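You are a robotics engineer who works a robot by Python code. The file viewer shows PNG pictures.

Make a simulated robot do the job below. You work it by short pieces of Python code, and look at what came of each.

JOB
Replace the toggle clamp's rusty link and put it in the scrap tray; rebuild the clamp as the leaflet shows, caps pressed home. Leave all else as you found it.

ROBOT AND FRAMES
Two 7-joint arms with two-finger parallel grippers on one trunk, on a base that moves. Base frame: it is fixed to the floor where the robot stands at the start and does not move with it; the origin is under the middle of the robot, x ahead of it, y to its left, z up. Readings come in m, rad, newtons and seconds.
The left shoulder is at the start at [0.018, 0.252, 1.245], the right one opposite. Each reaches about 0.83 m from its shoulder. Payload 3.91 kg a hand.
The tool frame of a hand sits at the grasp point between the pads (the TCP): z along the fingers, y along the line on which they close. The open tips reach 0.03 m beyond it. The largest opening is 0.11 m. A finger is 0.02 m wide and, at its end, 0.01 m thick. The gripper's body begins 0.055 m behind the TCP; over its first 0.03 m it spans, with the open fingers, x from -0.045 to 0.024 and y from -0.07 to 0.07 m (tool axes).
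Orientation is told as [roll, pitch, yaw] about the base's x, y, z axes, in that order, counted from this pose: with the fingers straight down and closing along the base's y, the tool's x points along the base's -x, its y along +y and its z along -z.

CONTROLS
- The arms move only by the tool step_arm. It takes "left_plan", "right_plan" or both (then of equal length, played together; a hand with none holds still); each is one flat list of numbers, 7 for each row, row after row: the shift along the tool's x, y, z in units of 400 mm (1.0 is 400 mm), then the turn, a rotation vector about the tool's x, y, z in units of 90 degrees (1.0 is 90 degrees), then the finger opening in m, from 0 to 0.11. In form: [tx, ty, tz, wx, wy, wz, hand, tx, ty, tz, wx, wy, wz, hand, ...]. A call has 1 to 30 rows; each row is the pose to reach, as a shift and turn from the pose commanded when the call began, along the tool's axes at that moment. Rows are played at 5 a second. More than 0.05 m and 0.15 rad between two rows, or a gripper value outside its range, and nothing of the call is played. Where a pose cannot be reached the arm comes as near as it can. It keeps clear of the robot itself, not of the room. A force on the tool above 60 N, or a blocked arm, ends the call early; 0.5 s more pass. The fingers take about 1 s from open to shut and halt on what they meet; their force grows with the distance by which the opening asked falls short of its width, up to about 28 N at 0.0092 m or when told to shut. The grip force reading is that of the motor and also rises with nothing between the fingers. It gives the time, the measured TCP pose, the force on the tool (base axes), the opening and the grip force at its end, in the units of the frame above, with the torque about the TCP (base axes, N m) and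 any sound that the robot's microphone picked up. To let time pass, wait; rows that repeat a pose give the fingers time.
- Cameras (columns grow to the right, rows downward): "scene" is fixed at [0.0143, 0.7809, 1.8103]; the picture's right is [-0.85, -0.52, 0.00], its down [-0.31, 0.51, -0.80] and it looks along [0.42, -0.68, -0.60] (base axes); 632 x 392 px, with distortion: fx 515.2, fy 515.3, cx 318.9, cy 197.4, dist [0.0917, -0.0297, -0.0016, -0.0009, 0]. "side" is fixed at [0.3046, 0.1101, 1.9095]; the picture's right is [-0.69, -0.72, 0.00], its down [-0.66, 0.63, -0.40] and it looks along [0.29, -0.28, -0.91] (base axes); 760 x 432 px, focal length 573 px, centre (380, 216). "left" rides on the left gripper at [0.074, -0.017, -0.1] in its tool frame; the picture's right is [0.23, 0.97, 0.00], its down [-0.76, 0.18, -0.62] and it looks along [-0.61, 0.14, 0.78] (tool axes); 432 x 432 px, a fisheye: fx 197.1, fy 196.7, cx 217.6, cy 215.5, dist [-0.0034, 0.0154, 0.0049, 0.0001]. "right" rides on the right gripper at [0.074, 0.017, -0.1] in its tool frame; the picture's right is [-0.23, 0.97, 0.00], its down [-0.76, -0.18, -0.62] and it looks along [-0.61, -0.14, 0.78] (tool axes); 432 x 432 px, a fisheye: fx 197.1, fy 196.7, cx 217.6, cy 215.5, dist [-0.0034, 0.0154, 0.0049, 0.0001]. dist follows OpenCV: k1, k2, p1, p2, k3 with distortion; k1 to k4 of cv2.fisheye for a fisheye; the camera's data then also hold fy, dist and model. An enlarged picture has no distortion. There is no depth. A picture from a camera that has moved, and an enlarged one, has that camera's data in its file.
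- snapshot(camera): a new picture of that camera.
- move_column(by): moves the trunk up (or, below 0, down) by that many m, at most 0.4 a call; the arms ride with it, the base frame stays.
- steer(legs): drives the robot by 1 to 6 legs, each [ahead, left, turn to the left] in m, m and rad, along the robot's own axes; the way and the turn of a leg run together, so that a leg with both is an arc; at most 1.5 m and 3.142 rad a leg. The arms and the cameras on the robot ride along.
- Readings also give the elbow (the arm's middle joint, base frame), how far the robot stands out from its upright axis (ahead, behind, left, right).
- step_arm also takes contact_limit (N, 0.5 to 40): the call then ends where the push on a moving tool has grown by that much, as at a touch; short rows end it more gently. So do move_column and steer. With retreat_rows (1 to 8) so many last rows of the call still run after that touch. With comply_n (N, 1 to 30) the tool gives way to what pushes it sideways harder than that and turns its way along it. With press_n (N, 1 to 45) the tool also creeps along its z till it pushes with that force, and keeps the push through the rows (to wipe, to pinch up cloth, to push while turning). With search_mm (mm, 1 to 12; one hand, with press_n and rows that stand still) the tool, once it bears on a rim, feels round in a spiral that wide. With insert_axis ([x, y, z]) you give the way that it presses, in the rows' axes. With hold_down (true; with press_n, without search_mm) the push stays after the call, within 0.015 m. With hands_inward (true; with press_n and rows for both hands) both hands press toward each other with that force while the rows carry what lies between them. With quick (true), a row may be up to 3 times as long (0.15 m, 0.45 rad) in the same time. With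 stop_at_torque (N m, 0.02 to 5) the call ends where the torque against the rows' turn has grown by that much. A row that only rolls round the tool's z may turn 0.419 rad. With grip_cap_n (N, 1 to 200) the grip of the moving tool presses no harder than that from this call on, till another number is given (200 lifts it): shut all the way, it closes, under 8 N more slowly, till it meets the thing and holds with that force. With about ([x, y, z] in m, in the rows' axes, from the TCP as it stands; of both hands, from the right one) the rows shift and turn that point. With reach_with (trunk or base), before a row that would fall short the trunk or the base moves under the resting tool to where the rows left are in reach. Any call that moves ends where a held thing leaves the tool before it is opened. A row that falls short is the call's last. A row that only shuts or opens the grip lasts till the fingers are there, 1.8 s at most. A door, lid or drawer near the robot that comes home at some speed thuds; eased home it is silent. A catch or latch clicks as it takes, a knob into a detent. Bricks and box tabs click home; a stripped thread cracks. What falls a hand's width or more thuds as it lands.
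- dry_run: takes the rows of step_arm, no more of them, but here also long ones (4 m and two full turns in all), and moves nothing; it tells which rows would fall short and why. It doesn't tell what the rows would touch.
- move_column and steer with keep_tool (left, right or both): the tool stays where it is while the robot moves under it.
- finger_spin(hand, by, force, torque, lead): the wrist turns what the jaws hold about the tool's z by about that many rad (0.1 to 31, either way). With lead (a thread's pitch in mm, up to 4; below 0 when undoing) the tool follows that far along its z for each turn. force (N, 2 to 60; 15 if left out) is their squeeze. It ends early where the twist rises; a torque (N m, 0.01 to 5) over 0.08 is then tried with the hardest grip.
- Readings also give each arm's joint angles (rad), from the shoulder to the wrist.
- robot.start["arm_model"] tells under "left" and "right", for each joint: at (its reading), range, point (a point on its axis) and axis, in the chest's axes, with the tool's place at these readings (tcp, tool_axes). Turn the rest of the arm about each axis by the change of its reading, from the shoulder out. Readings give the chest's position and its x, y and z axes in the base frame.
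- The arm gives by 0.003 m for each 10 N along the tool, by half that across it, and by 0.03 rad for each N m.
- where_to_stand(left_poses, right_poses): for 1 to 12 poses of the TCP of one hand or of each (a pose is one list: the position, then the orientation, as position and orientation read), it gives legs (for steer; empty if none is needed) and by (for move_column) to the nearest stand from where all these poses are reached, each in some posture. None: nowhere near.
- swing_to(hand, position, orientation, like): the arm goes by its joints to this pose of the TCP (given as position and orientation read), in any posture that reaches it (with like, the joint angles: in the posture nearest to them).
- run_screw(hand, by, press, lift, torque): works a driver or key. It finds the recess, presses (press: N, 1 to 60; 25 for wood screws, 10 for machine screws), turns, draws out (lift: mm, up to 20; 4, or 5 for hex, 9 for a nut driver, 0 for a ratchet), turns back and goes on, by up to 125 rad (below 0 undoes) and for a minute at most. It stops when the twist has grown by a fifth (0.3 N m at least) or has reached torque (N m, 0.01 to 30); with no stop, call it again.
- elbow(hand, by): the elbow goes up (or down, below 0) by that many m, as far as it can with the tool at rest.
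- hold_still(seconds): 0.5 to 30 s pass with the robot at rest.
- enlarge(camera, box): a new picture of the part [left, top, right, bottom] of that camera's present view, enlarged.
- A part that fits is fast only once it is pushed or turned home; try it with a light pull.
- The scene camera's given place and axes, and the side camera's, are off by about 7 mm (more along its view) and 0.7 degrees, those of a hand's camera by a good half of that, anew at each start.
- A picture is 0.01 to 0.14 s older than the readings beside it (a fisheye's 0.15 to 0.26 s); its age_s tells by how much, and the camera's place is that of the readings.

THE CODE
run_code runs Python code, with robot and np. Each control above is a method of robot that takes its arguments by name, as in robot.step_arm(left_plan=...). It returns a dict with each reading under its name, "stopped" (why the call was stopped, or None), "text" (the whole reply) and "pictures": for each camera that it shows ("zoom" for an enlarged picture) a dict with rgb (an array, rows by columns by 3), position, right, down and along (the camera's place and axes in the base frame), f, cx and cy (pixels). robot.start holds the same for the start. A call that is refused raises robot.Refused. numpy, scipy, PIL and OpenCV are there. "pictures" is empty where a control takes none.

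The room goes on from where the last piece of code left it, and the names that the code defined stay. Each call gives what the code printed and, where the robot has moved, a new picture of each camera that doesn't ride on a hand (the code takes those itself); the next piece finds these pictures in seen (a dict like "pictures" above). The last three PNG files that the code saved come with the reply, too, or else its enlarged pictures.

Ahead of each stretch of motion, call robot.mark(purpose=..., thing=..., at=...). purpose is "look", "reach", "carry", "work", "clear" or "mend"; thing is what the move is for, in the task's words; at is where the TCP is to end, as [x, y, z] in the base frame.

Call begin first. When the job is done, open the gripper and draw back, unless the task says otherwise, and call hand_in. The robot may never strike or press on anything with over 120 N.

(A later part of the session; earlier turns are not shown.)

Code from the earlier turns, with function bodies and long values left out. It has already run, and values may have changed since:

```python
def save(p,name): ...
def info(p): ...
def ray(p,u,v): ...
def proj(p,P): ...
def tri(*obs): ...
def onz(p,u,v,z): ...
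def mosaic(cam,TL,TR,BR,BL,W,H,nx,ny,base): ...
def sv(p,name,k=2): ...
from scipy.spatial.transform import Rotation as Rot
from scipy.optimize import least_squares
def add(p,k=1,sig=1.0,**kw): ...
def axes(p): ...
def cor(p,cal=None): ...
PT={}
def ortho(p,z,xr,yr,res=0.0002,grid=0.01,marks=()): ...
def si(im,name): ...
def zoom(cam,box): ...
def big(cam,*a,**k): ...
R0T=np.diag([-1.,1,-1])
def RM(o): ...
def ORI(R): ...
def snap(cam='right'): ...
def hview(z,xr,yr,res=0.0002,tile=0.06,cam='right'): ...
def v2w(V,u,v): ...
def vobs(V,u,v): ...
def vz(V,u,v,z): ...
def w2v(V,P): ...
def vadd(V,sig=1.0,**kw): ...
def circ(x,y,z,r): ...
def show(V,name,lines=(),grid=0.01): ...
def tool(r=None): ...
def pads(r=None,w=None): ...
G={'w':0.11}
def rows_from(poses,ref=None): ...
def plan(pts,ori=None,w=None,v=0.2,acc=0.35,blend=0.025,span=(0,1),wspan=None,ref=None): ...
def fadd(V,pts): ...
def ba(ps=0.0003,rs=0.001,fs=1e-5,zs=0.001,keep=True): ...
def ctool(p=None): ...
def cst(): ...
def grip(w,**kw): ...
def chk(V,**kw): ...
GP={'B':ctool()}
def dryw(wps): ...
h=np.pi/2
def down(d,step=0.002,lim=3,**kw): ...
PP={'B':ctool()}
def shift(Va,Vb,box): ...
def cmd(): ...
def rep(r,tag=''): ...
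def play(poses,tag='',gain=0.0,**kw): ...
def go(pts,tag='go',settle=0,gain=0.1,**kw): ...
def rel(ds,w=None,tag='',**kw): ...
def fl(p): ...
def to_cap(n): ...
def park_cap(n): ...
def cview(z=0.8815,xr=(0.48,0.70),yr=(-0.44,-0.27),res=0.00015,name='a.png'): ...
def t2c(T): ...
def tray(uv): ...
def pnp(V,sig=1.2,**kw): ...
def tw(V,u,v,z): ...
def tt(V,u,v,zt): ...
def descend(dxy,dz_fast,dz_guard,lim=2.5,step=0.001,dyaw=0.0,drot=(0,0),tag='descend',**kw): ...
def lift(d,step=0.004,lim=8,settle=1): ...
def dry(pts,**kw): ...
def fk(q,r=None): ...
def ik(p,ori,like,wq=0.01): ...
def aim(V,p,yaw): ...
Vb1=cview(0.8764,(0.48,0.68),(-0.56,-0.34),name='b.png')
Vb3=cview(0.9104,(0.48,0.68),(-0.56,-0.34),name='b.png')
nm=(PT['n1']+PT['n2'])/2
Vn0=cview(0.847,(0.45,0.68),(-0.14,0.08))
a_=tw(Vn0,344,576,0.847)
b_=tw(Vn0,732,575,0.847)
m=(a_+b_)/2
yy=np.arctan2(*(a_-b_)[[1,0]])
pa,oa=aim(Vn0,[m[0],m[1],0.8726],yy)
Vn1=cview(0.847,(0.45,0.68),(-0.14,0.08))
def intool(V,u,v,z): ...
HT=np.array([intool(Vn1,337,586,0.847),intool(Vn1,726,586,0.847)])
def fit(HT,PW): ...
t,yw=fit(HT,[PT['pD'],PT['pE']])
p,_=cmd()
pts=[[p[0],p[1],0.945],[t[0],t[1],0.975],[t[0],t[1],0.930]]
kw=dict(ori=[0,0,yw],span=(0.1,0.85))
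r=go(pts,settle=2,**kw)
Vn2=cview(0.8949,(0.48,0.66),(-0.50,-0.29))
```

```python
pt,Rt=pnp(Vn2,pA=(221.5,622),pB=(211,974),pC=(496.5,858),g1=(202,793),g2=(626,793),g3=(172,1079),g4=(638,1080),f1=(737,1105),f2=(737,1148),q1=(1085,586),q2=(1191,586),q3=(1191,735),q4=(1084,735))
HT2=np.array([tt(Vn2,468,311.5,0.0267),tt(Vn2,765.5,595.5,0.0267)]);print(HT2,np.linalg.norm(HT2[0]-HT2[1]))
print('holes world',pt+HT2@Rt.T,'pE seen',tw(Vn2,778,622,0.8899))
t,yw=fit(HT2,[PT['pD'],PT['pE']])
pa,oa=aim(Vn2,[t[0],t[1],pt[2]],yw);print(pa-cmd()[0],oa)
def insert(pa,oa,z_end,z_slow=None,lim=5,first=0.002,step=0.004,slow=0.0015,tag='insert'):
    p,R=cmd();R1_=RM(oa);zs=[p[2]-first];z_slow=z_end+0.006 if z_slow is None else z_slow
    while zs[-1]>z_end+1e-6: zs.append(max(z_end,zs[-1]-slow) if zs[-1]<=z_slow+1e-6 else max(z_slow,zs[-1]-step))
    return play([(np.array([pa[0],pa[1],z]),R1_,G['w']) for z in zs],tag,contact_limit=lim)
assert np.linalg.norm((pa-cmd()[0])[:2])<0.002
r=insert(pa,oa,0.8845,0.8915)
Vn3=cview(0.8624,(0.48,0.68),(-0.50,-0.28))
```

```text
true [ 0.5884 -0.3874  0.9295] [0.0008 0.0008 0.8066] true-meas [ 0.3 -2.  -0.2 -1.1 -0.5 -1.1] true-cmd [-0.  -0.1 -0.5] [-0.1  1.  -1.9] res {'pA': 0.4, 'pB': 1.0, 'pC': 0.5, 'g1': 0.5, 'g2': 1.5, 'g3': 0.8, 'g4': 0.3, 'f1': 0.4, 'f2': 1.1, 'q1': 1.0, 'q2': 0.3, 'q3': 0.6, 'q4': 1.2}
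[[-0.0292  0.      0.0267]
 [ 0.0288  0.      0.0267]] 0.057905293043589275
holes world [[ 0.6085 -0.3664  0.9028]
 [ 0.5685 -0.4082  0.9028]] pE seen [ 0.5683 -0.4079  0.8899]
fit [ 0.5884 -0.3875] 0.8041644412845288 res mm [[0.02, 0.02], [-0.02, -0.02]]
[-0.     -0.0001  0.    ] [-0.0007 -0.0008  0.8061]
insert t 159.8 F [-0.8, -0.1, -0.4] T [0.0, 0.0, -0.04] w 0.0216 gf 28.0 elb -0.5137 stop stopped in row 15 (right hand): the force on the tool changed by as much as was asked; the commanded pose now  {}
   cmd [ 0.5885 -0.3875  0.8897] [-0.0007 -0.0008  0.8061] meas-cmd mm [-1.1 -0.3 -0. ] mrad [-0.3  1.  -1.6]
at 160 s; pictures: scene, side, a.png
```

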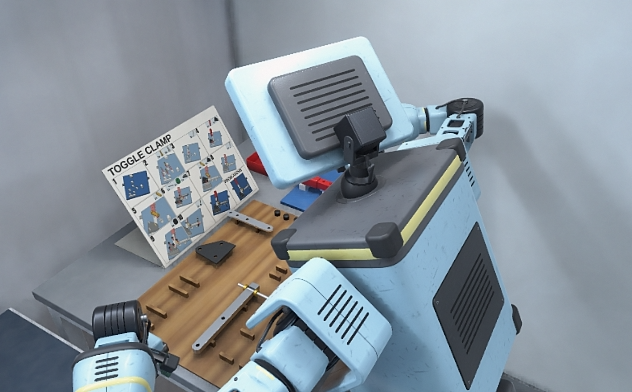

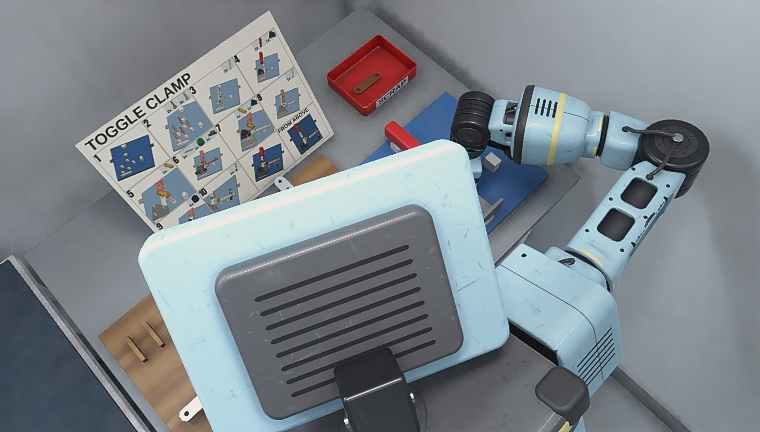

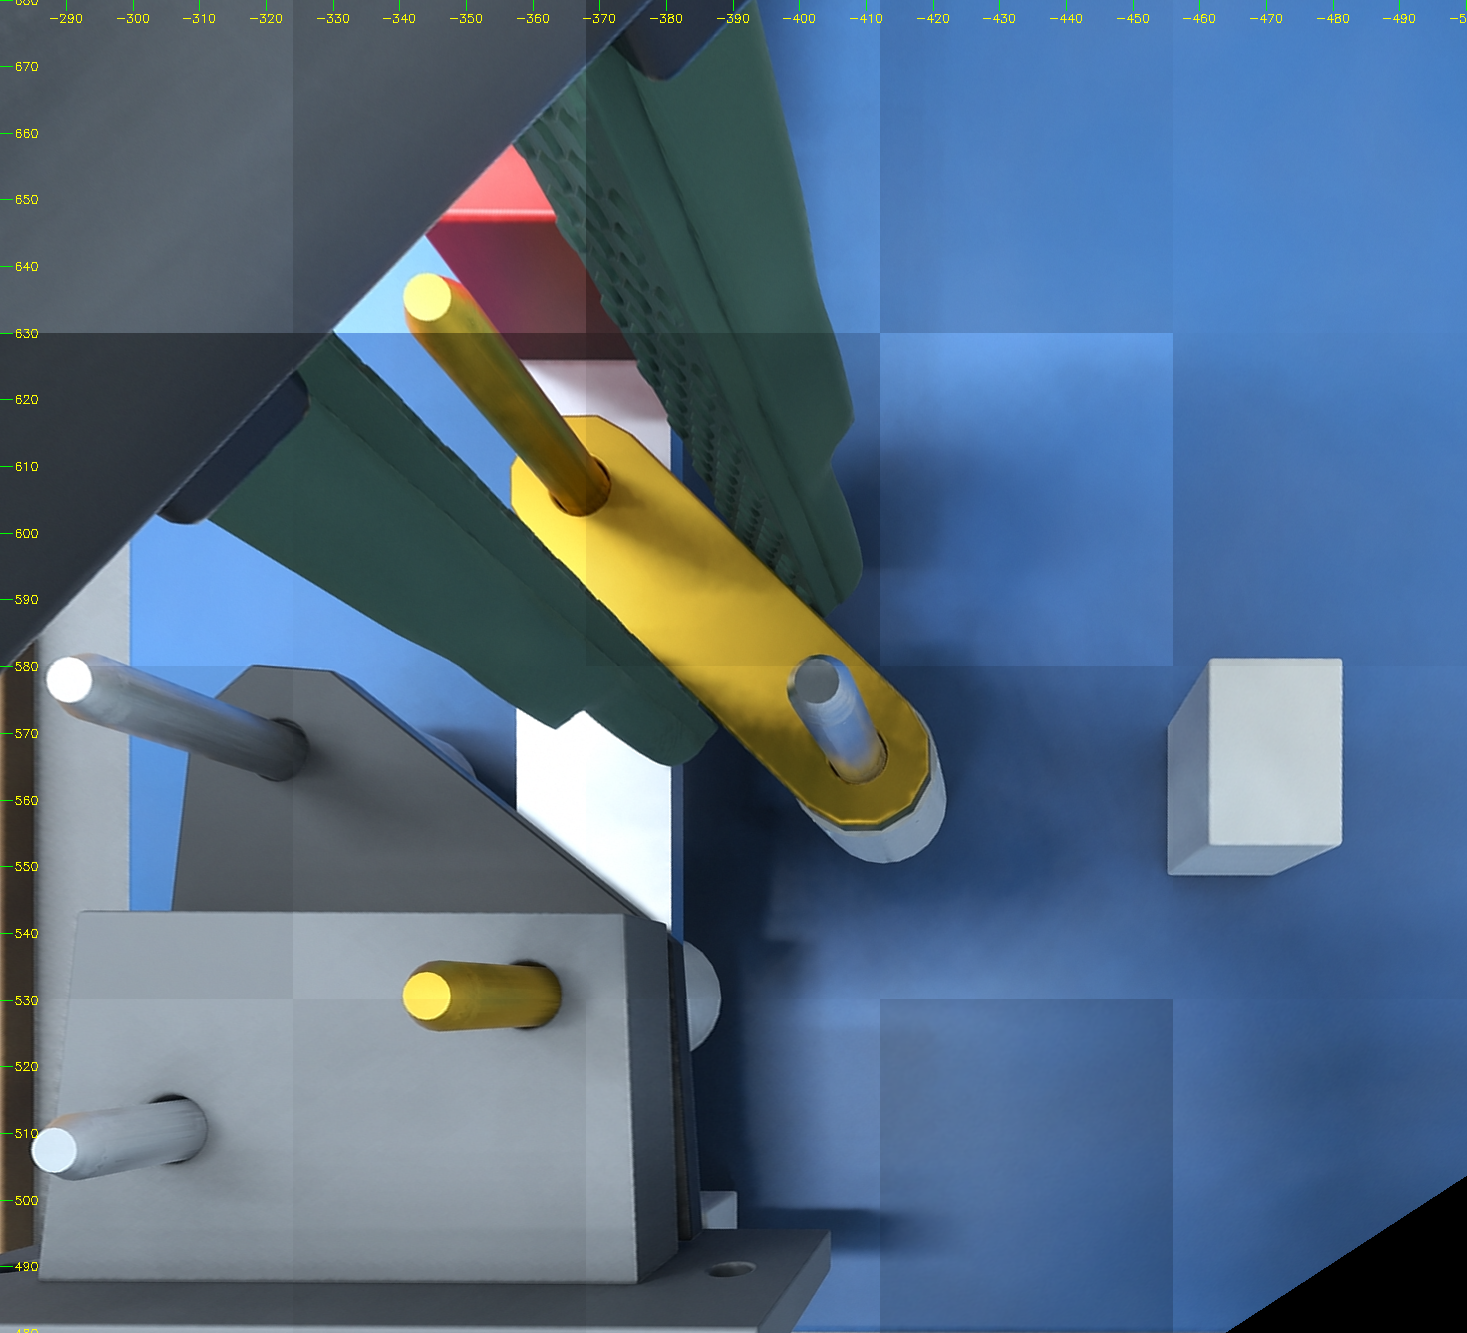

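```python
p,_=cmd()
robot.mark(purpose='clear',thing='new link',at=fl([p[0],p[1],0.95]))
grip(0.034)
Vn4=cview(0.8624,(0.48,0.68),(-0.50,-0.28),name='b.png')
pb=PP['bar'][0]
robot.mark(purpose='reach',thing='clamp bar',at=fl(pb))
pts=[[p[0],p[1],0.972],[0.61,-0.15,0.955],[pb[0],pb[1],0.935],[pb[0],pb[1],0.892]]
kw=dict(ori=[0,0,h],span=(0.1,0.85),blend=0.03)
assert dry(pts,**kw)
r=go(pts,settle=2,**kw)
Vb6=cview(0.856,(0.50,0.70),(0.04,0.28))
```

```text
grip t 160.4 F [-0.2, -1.1, -0.1] T [0.02, -0.02, 0.02] w 0.0338 gf 0.1 elb -0.5137 stop  {'right_mean force': [0.08, 0.16, 0.07]}
   cmd [ 0.5885 -0.3875  0.8897] [-0.0007 -0.0008  0.8061] meas-cmd mm [-1.1 -0.3 -0. ] mrad [-0.3  0.9 -1.6]
24 every row is in reach
go t 165.7 F [1.0, 0.6, 0.4] T [0.01, -0.01, 0.0] w 0.0338 gf 0.0 elb -0.1309 stop  {'right_mean force': [0.13, -0.08, -0.07]}
   cmd [0.6076 0.178  0.892 ] [0.     0.     1.5708] meas-cmd mm [ 0.  -0.2 -0. ] mrad [-0.6 -2.6  1. ]
at 166 s; pictures: scene, side, b.png, a.png
```

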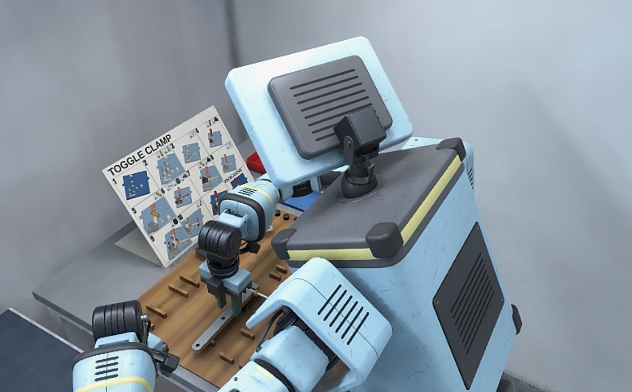

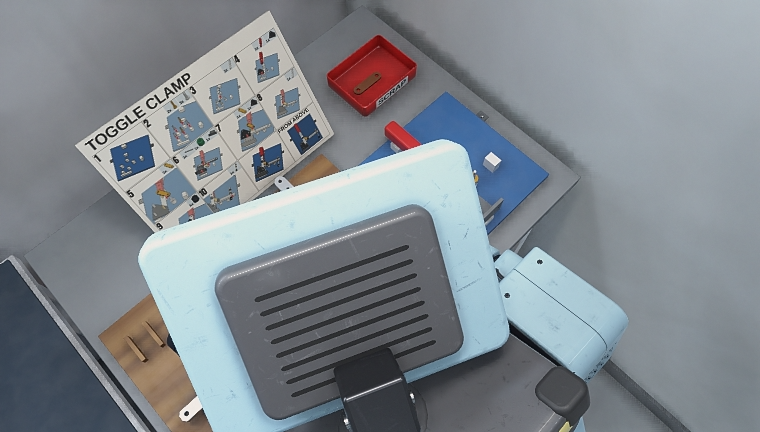

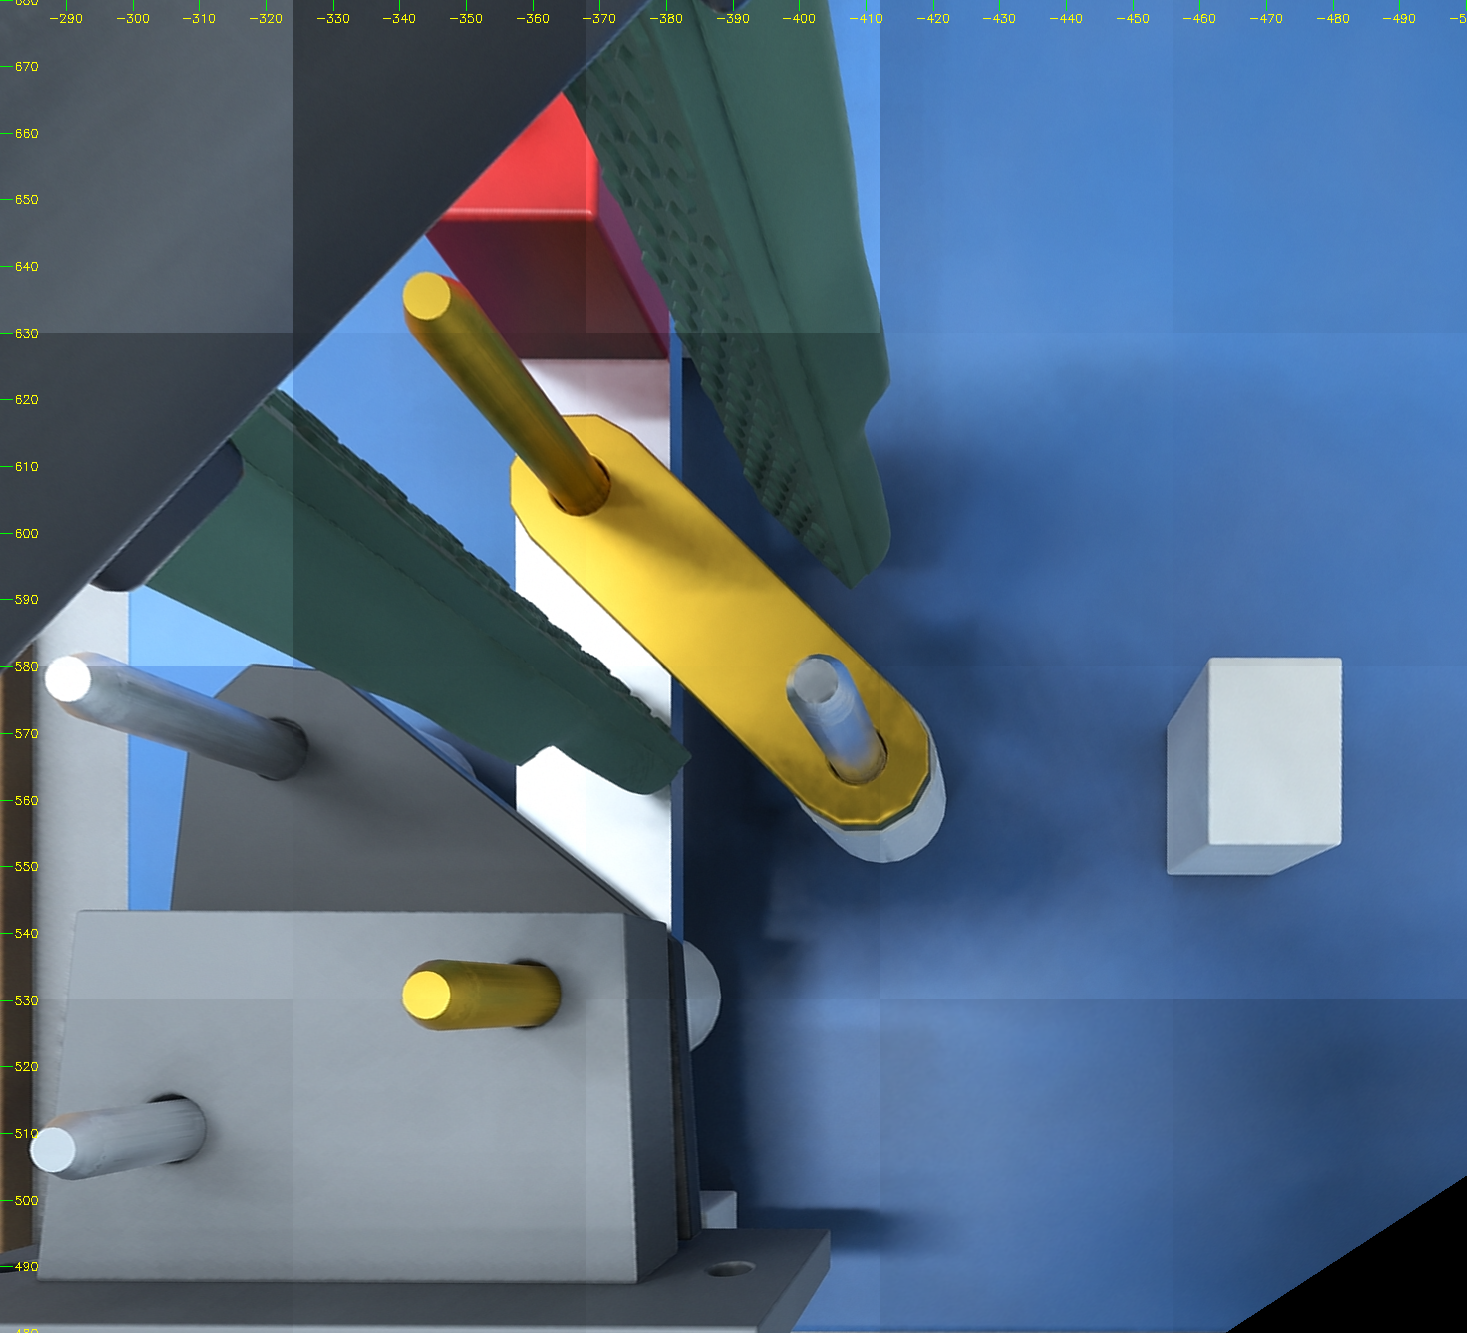

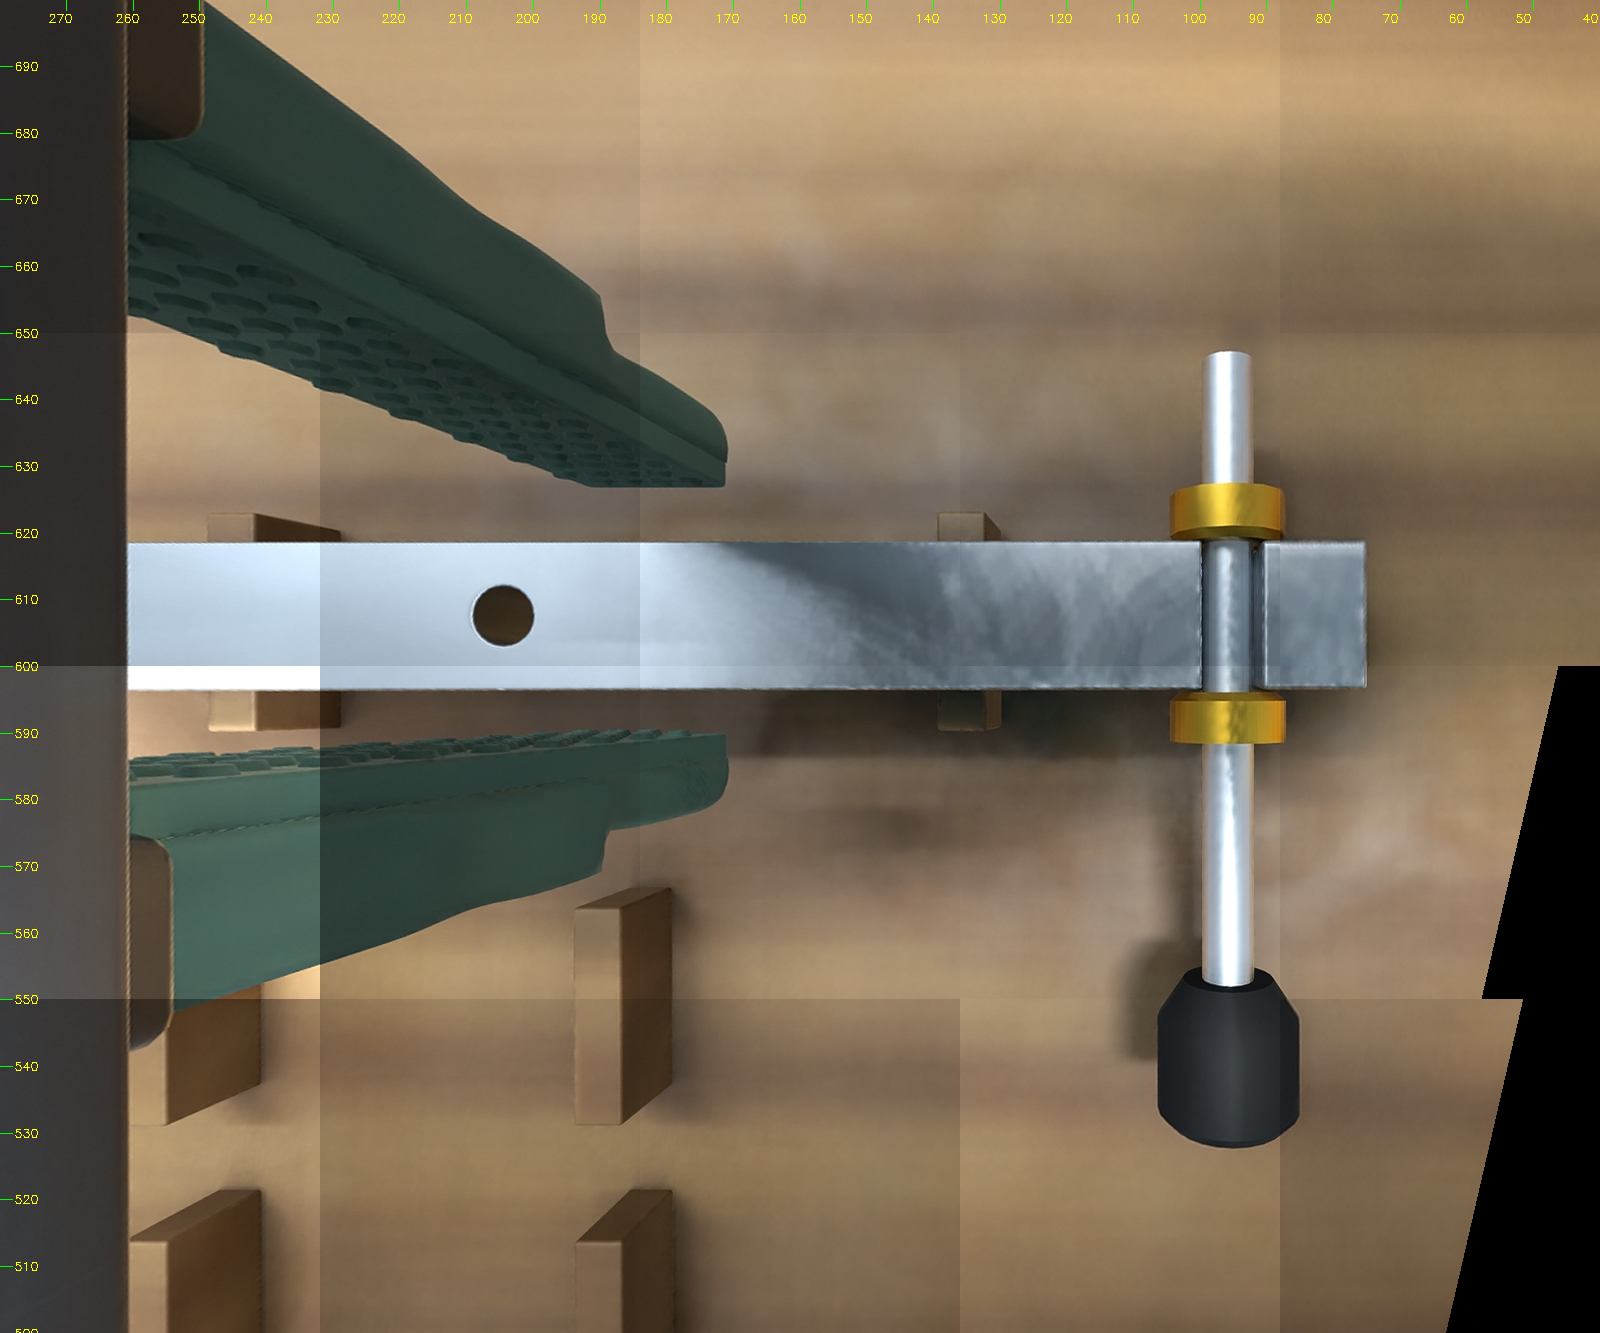

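```python
go([[0.6076,0.178,0.8755]],ori=[0,0,h],acc=0.2,gain=0)
r=grip(0.0);assert 0.019<r['right_width']<0.023
Vb7=cview(0.856,(0.50,0.70),(0.04,0.26),name='b.png')
robot.mark(purpose='carry',thing='clamp bar',at=[0.5685,-0.4343,0.896])
p,_=cmd()
pts=[[p[0],p[1],0.935],[0.61,-0.15,0.965],[0.5685,-0.4343,0.978],[0.5685,-0.4343,0.931]]
kw=dict(blend=0.035,v=0.19)
assert dry(pts,**kw)
r=go(pts,settle=2,gain=0,**kw)
Vb8=cview(0.9094,(0.48,0.68),(-0.56,-0.34))
```

```text
go t 166.8 F [0.0, -0.5, 0.5] T [0.03, 0.02, -0.01] w 0.0338 gf 0.0 elb -0.1313 stop  {}
   cmd [0.6076 0.178  0.8755] [0.     0.     1.5708] meas-cmd mm [-0.   1.3 -0.8] mrad [ 1.2  0.2 -0.8]
grip t 167.4 F [0.5, 0.2, 0.3] T [-0.01, -0.01, 0.04] w 0.0215 gf 27.7 elb -0.1313 stop  {'right_mean force': [-0.12, -0.23, 0.19]}
   cmd [0.6076 0.178  0.8755] [0.     0.     1.5708] meas-cmd mm [-0.1  1.3 -0.7] mrad [ 1.5 -0.1 -0.6]
26 every row is in reach
go t 173.1 F [0.5, 1.3, -6.1] T [-0.01, -0.03, 0.0] w 0.0216 gf 27.9 elb -0.5114 stop  {'right_mean force': [-0.62, 0.26, -5.7]}
   cmd [ 0.5685 -0.4343  0.931 ] [0.     0.     1.5708] meas-cmd mm [-1.3 -0.2 -0.8] mrad [ 0.5 -1.4  0.3]
at 173 s; pictures: scene, side, b.png, a.png
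```

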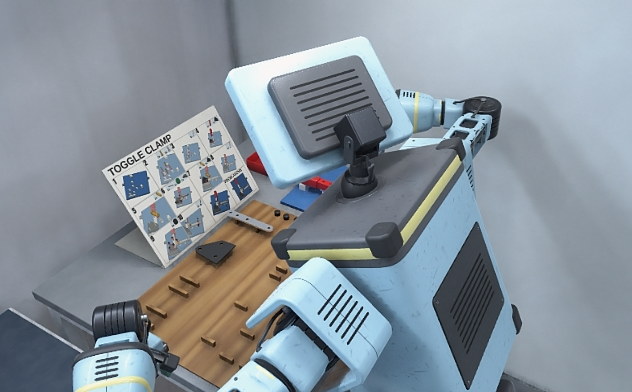

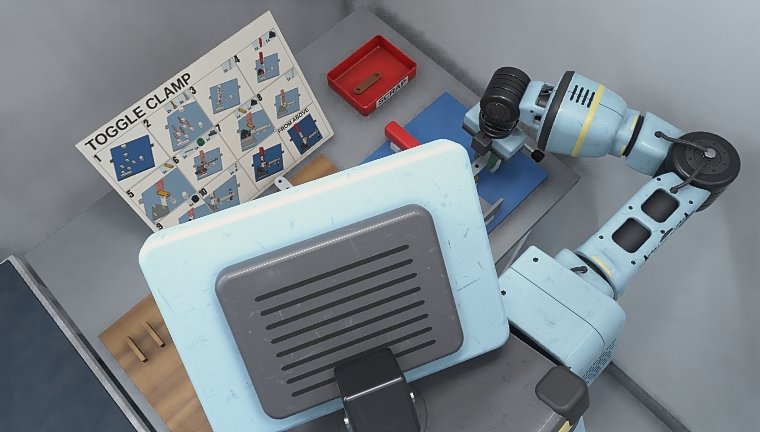

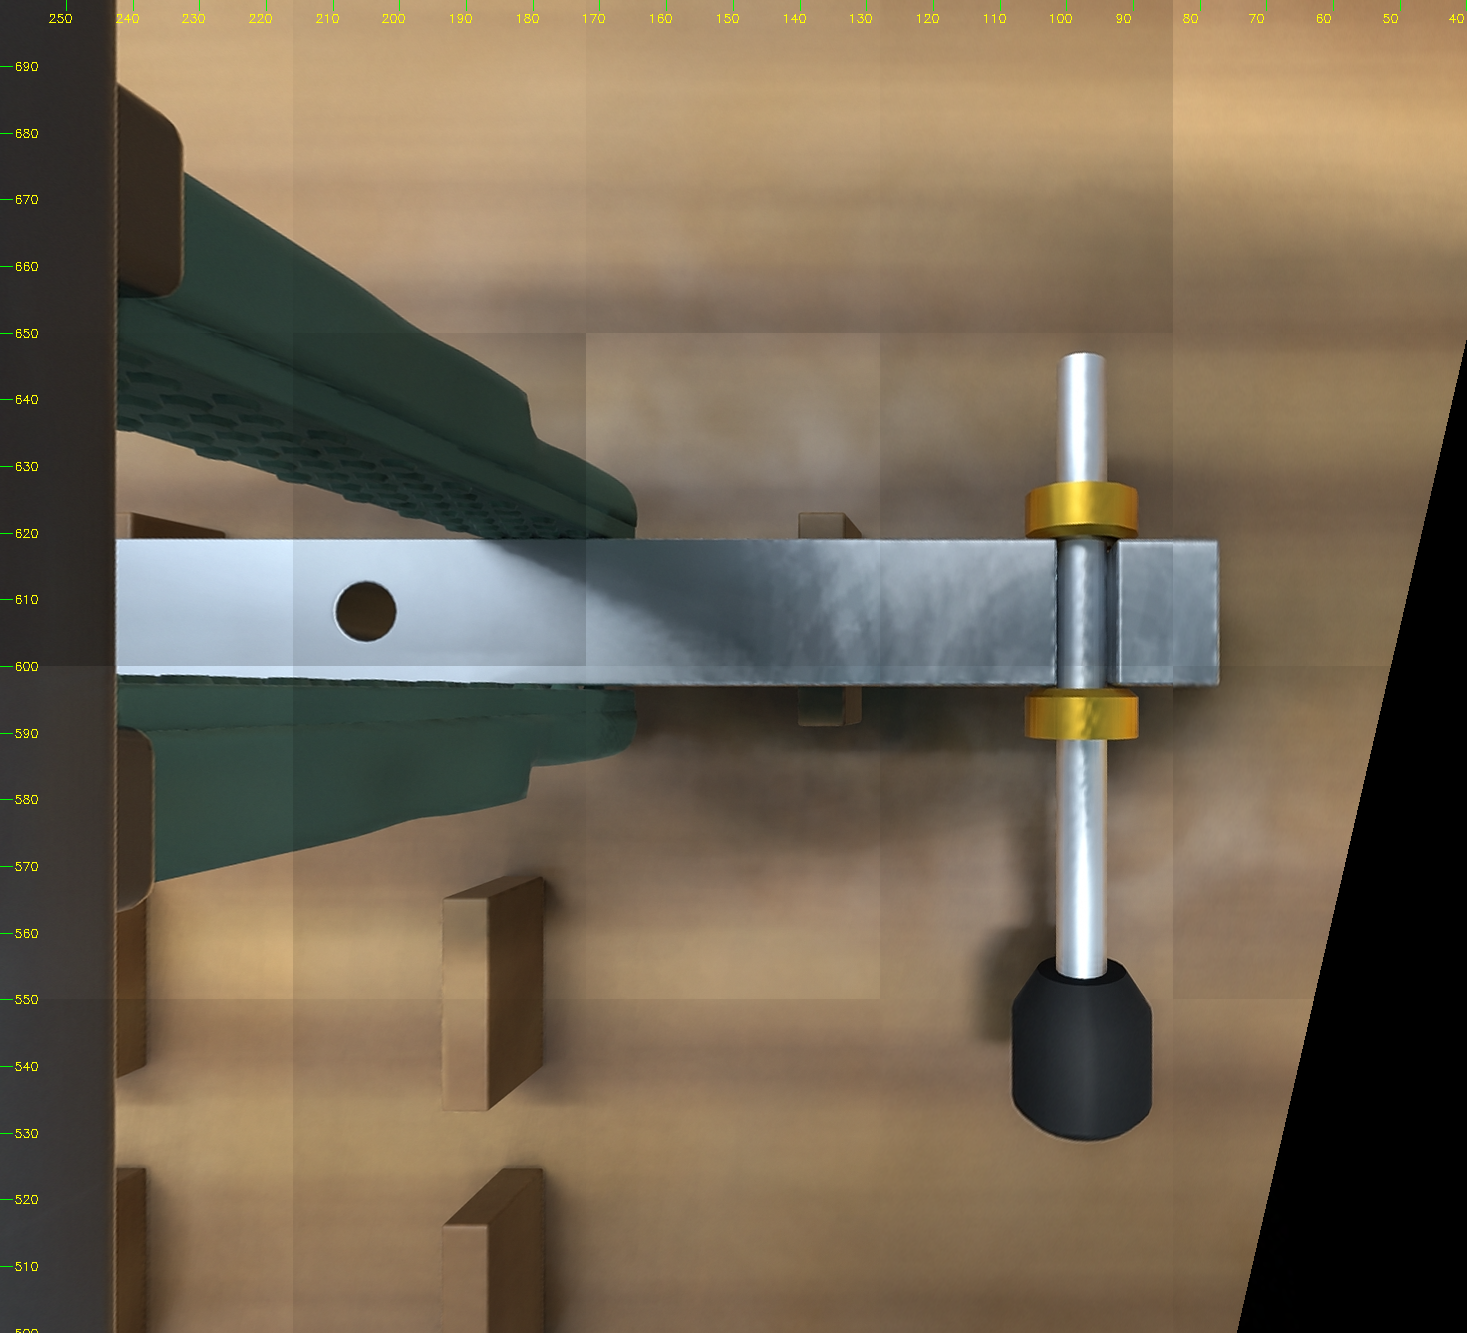

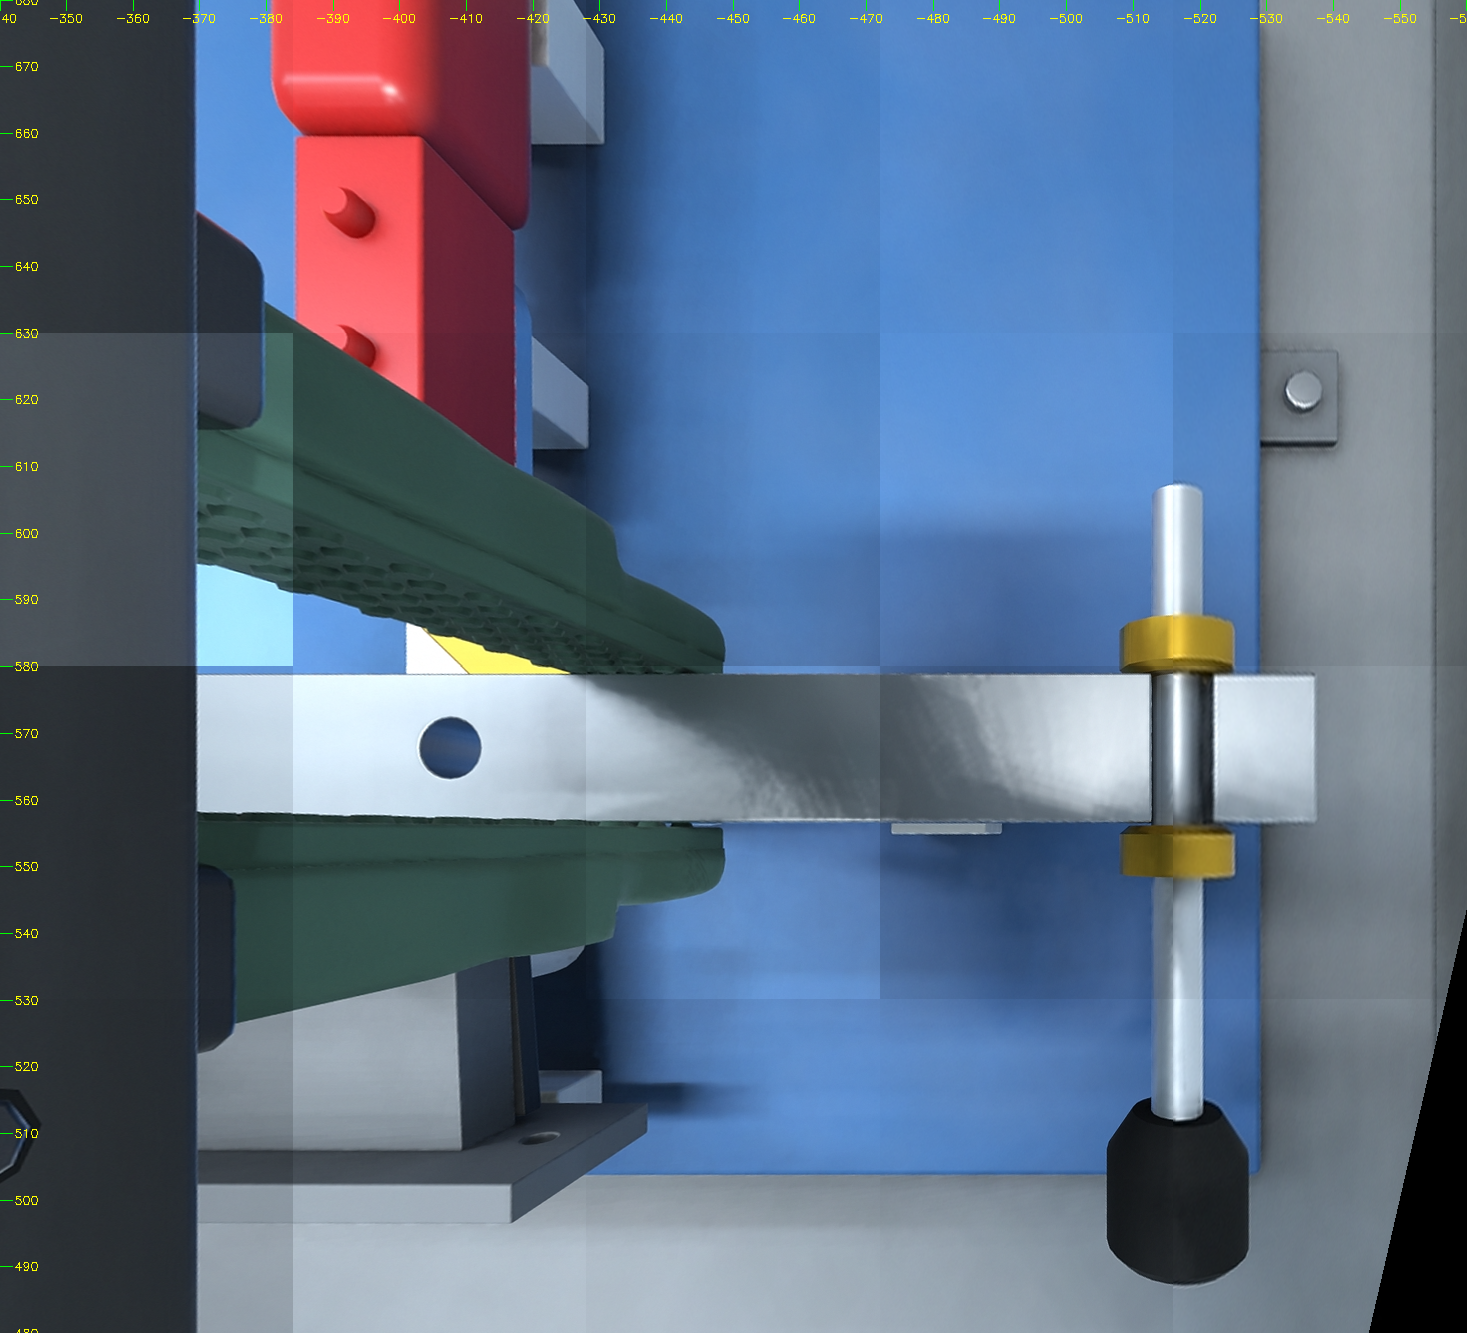

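```python
pt,Rt=pnp(Vb8,bR=(1303.5,389),f1=(511,1185),f2=(511,1222),g4=(462,1150),pNR=(1260,1174),w2=(601,1070),w3=(588,385),q4=(892,833),q3=(985,833))
pnp(Vb3,bR=(1301,381),f1=(498,1188),f2=(498,1226),g4=(448,1152),pNR=(1256,1174),w2=(588,1069),w3=(577,376),q4=(884,831))
pnp(Vb1,bR=(1344,302),f1=(313,1308),g4=(272,1248),pNR=(1291,1248),w2=(493,1122),w3=(479,292),q4=(836,837),q3=(966,837),pE=(364,737))
def barpose(V,hole,e1,e2,ef):
    # rigid fit of bar top in the tool frame: hole E, end corners, one point on the far edge
    Pm=np.array([[0,0,0],[0.1281,-0.0109,0],[0.1281,0.0109,0]]);uv=np.array([vobs(V,*a) for a in(hole,e1,e2)]);uf=vobs(V,*ef)
    def f(x):
        R=Rot.from_rotvec([0,x[3],x[4]]).as_matrix()
        return np.r_[(t2c(x[:3]+Pm@R.T)-uv).ravel(),(t2c(x[:3]+R@[x[5],-0.0109,0])[0]-uf)]
    s=least_squares(f,[-0.026,0,0.019,0,0,-0.03]);print(s.x,s.fun.round(1));R=Rot.from_rotvec([0,s.x[3],s.x[4]]).as_matrix()
    return np.array([s.x[:3]+R@[-0.0868,0,0],s.x[:3]])
H1=barpose(Vb1,(450,748),(1308,677),(1308,823),(220,674));print('orig world',Vb1['true'][0]+H1@Vb1['true'][1].T)
barpose(Vb7,(365.5,611),(1219,541),(1219,685),(130,539))
H3=barpose(Vb3,(434,740),(1307,669),(1307,816),(200,665.5));print('lifted world',Vb3['true'][0]+H3@Vb3['true'][1].T)
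HB=barpose(Vb8,(450,747.5),(1316,675),(1316,822),(210,674.5));print('now world',pt+HB@Rt.T,PT['pA'],PT['pE'])
```

```text
true [ 0.5673 -0.4341  0.9305] [-0.0037  0.0013  1.5683] true-meas [-0.3  0.1  0.7 -1.8 -2.3 -2.8] true-cmd [-1.2  0.2 -0.5] [-1.3 -3.7 -2.5] res {'bR': 2.1, 'f1': 0.7, 'f2': 0.7, 'g4': 0.3, 'pNR': 1.7, 'w2': 0.8, 'w3': 0.6, 'q4': 1.3, 'q3': 0.5}
true [ 0.5687 -0.4333  0.9299] [0.0024 0.0017 1.5683] true-meas [-0.2 -0.4 -1.9 -1.3 -2.9 -1.2] true-cmd [ 0.3  0.6 -1.6] [-0.7 -0.8 -2.5] res {'bR': 1.4, 'f1': 0.4, 'f2': 0.6, 'g4': 0.5, 'pNR': 1.1, 'w2': 1.1, 'w3': 0.4, 'q4': 1.1}
true [ 0.5683 -0.4331  0.8952] [0.0024 0.0085 1.5687] true-meas [ 0.4  0.5 -0.6 -7.6 -3.1 -0.8] true-cmd [-0.   0.8 -0.3] [-7.5 -0.8 -2.1] res {'bR': 3.4, 'f1': 1.9, 'g4': 1.5, 'pNR': 2.7, 'w2': 1.1, 'w3': 0.7, 'q4': 2.8, 'q3': 10.7, 'pE': 3.2}
[-0.0256  0.0001  0.0189 -0.001   0.0012 -0.0344] [-0.1  0.1 -0.  -0.2 -0.   0.2  0.3 -0.1]
orig world [[ 0.5685 -0.3208  0.8755]
 [ 0.5682 -0.4076  0.8761]]
[-0.0251  0.      0.0185 -0.0081 -0.0001 -0.0349] [ 0.7 -0.3 -0.1 -0.1  0.1  0.1 -0.6  0.2]
[-0.0253  0.0001  0.0184 -0.012  -0.0001 -0.0339] [ 0.3 -0.1 -0.   0.1  0.  -0.1 -0.3  0.1]
lifted world [[ 0.5688 -0.3212  0.9123]
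 [ 0.5686 -0.408   0.9114]]
[-0.0253  0.      0.0188 -0.0023  0.0006 -0.0354] [ 0.5 -0.2 -0.1 -0.1  0.   0.2 -0.4  0.1]
now world [[ 0.5677 -0.322   0.9118]
 [ 0.5674 -0.4088  0.9117]] [ 0.5685 -0.3212  0.8897] [ 0.5685 -0.4082  0.8899]
at 173 s; pictures: none, as the robot has not moved
```

```python
p,R=cmd()
r=insert(p+[0.0011,0.0007,0],ORI(Rot.from_rotvec([0,0.001,0.002]).as_matrix()@R),0.891,0.899,lim=8,first=0.0015,step=0.0036)
Vb9=cview(0.8764,(0.48,0.68),(-0.56,-0.34))
```

```text
insert t 176.9 F [-0.8, 1.0, -5.2] T [-0.06, 0.01, 0.03] w 0.0216 gf 27.8 elb -0.5115 stop stopped in row 16 (right hand): the force on the tool changed by as much as was asked; the commanded pose now  {}
   cmd [ 0.5696 -0.4336  0.8961] [ 0.001  -0.      1.5728] meas-cmd mm [-0.  -0.4  0. ] mrad [-0.3 -1.7 -1.5]
at 177 s; pictures: scene, side, a.png
```

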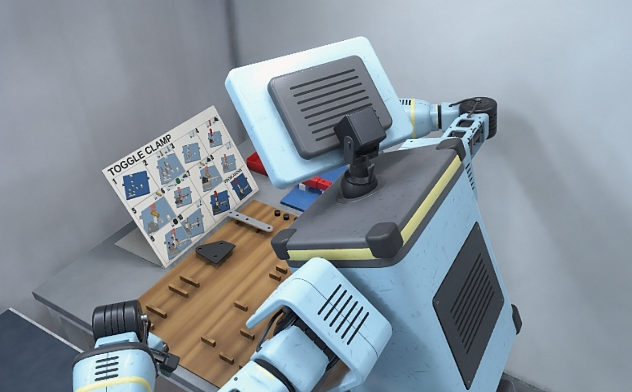

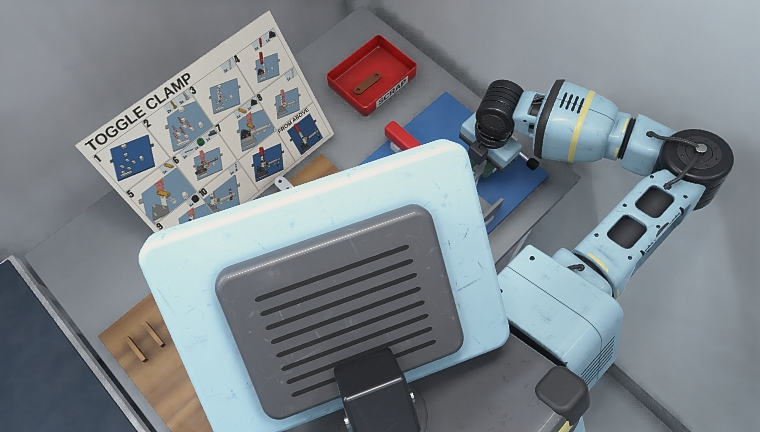

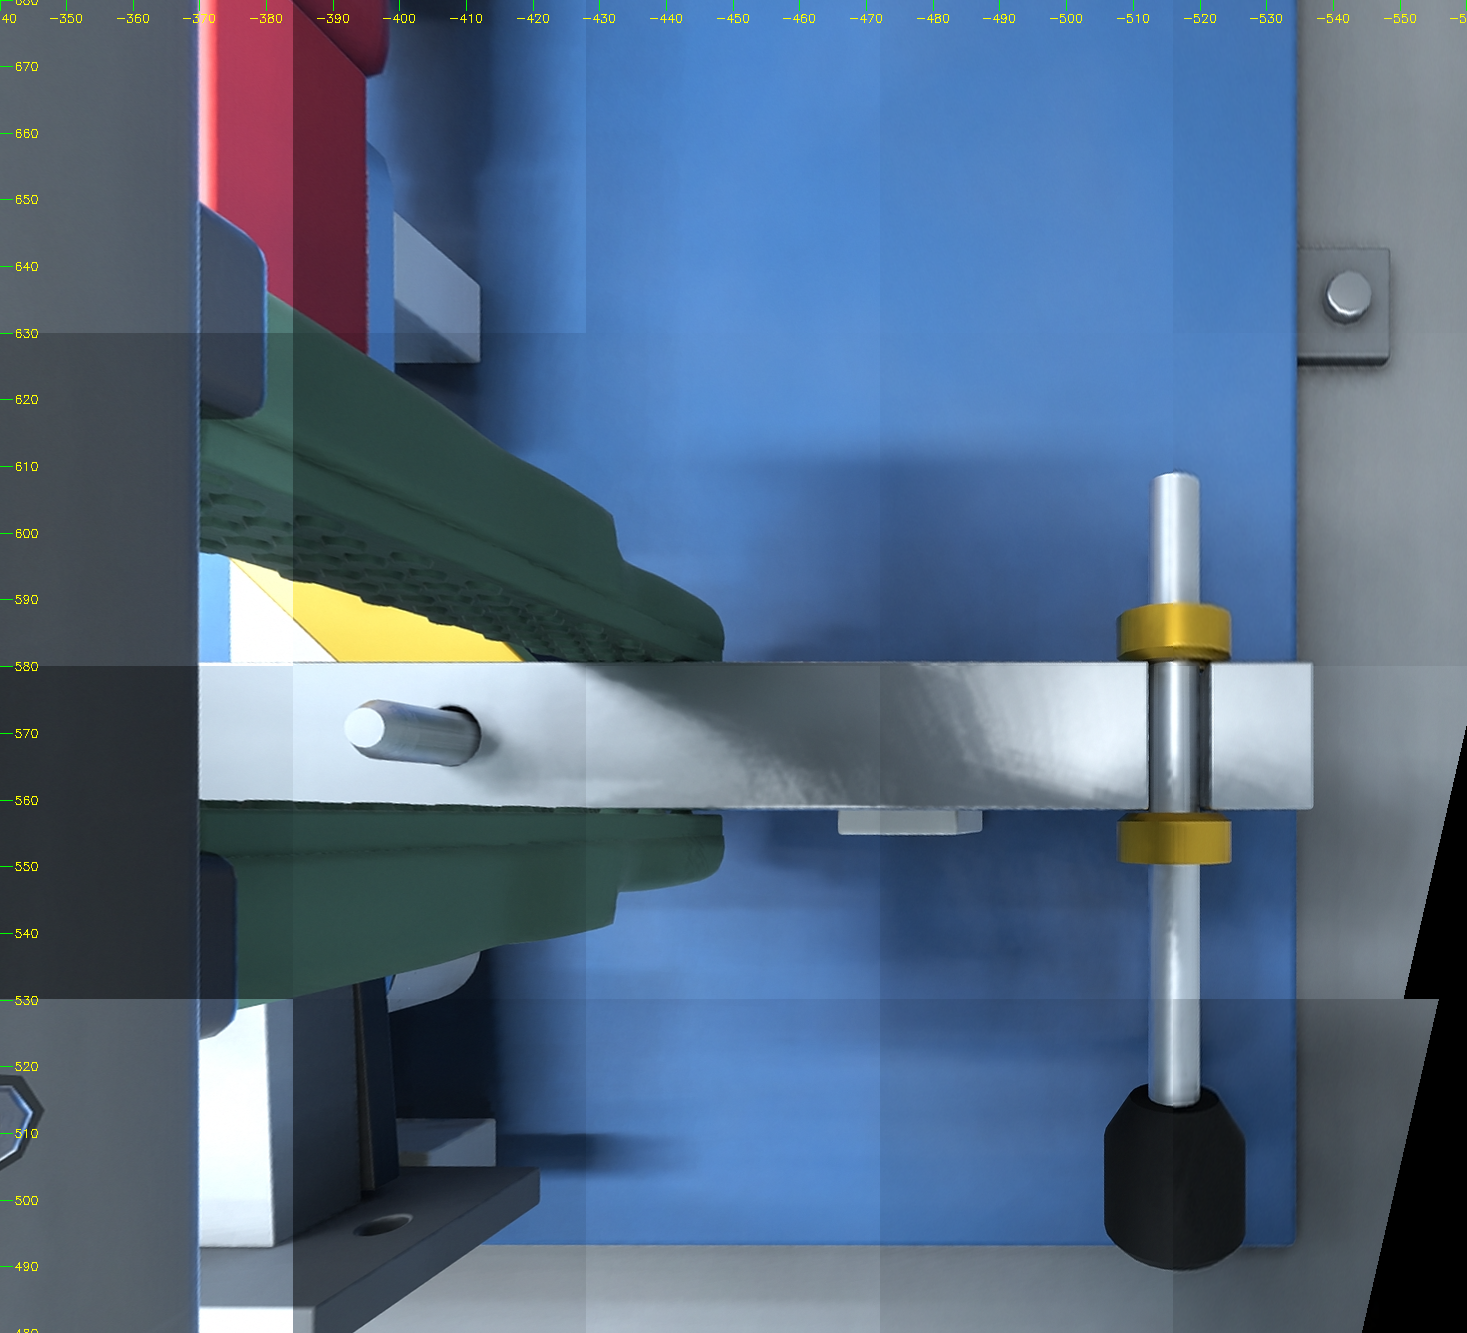

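```python
p,_=cmd()
robot.mark(purpose='clear',thing='clamp bar',at=fl([p[0],p[1],0.95]))
grip(0.035)
robot.mark(purpose='reach',thing='green spacer',at=[0.6593,-0.15,0.8605])
pts=[[p[0],p[1],0.972],[0.6593,-0.15,0.945],[0.6593,-0.15,0.876]]
kw=dict(ori=[0,0,0],span=(0.08,0.92))
assert dry(pts,**kw)
r=go(pts,settle=1,**kw);assert r['stopped'] is None
Vp4=cview(0.840,(0.56,0.74),(-0.26,-0.07))
```

```text
grip t 177.5 F [0.7, -0.3, -0.9] T [-0.01, -0.02, -0.02] w 0.0349 gf 0.1 elb -0.5115 stop  {'right_mean force': [-0.3, -0.2, -1.84]}
   cmd [ 0.5696 -0.4336  0.8961] [ 0.001  -0.      1.5728] meas-cmd mm [-0.7  0.5 -0.5] mrad [-0.9 -2.6 -1.3]
21 every row is in reach
go t 182.0 F [0.7, -0.8, 0.5] T [-0.03, -0.01, 0.0] w 0.0349 gf 0.1 elb -0.4157 stop  {}
   cmd [ 0.6593 -0.15    0.876 ] [-0.  0. -0.] meas-cmd mm [-0.1  0.6 -1.7] mrad [-4.4 -3.9  4.5]
at 182 s; pictures: scene, side, a.png
```

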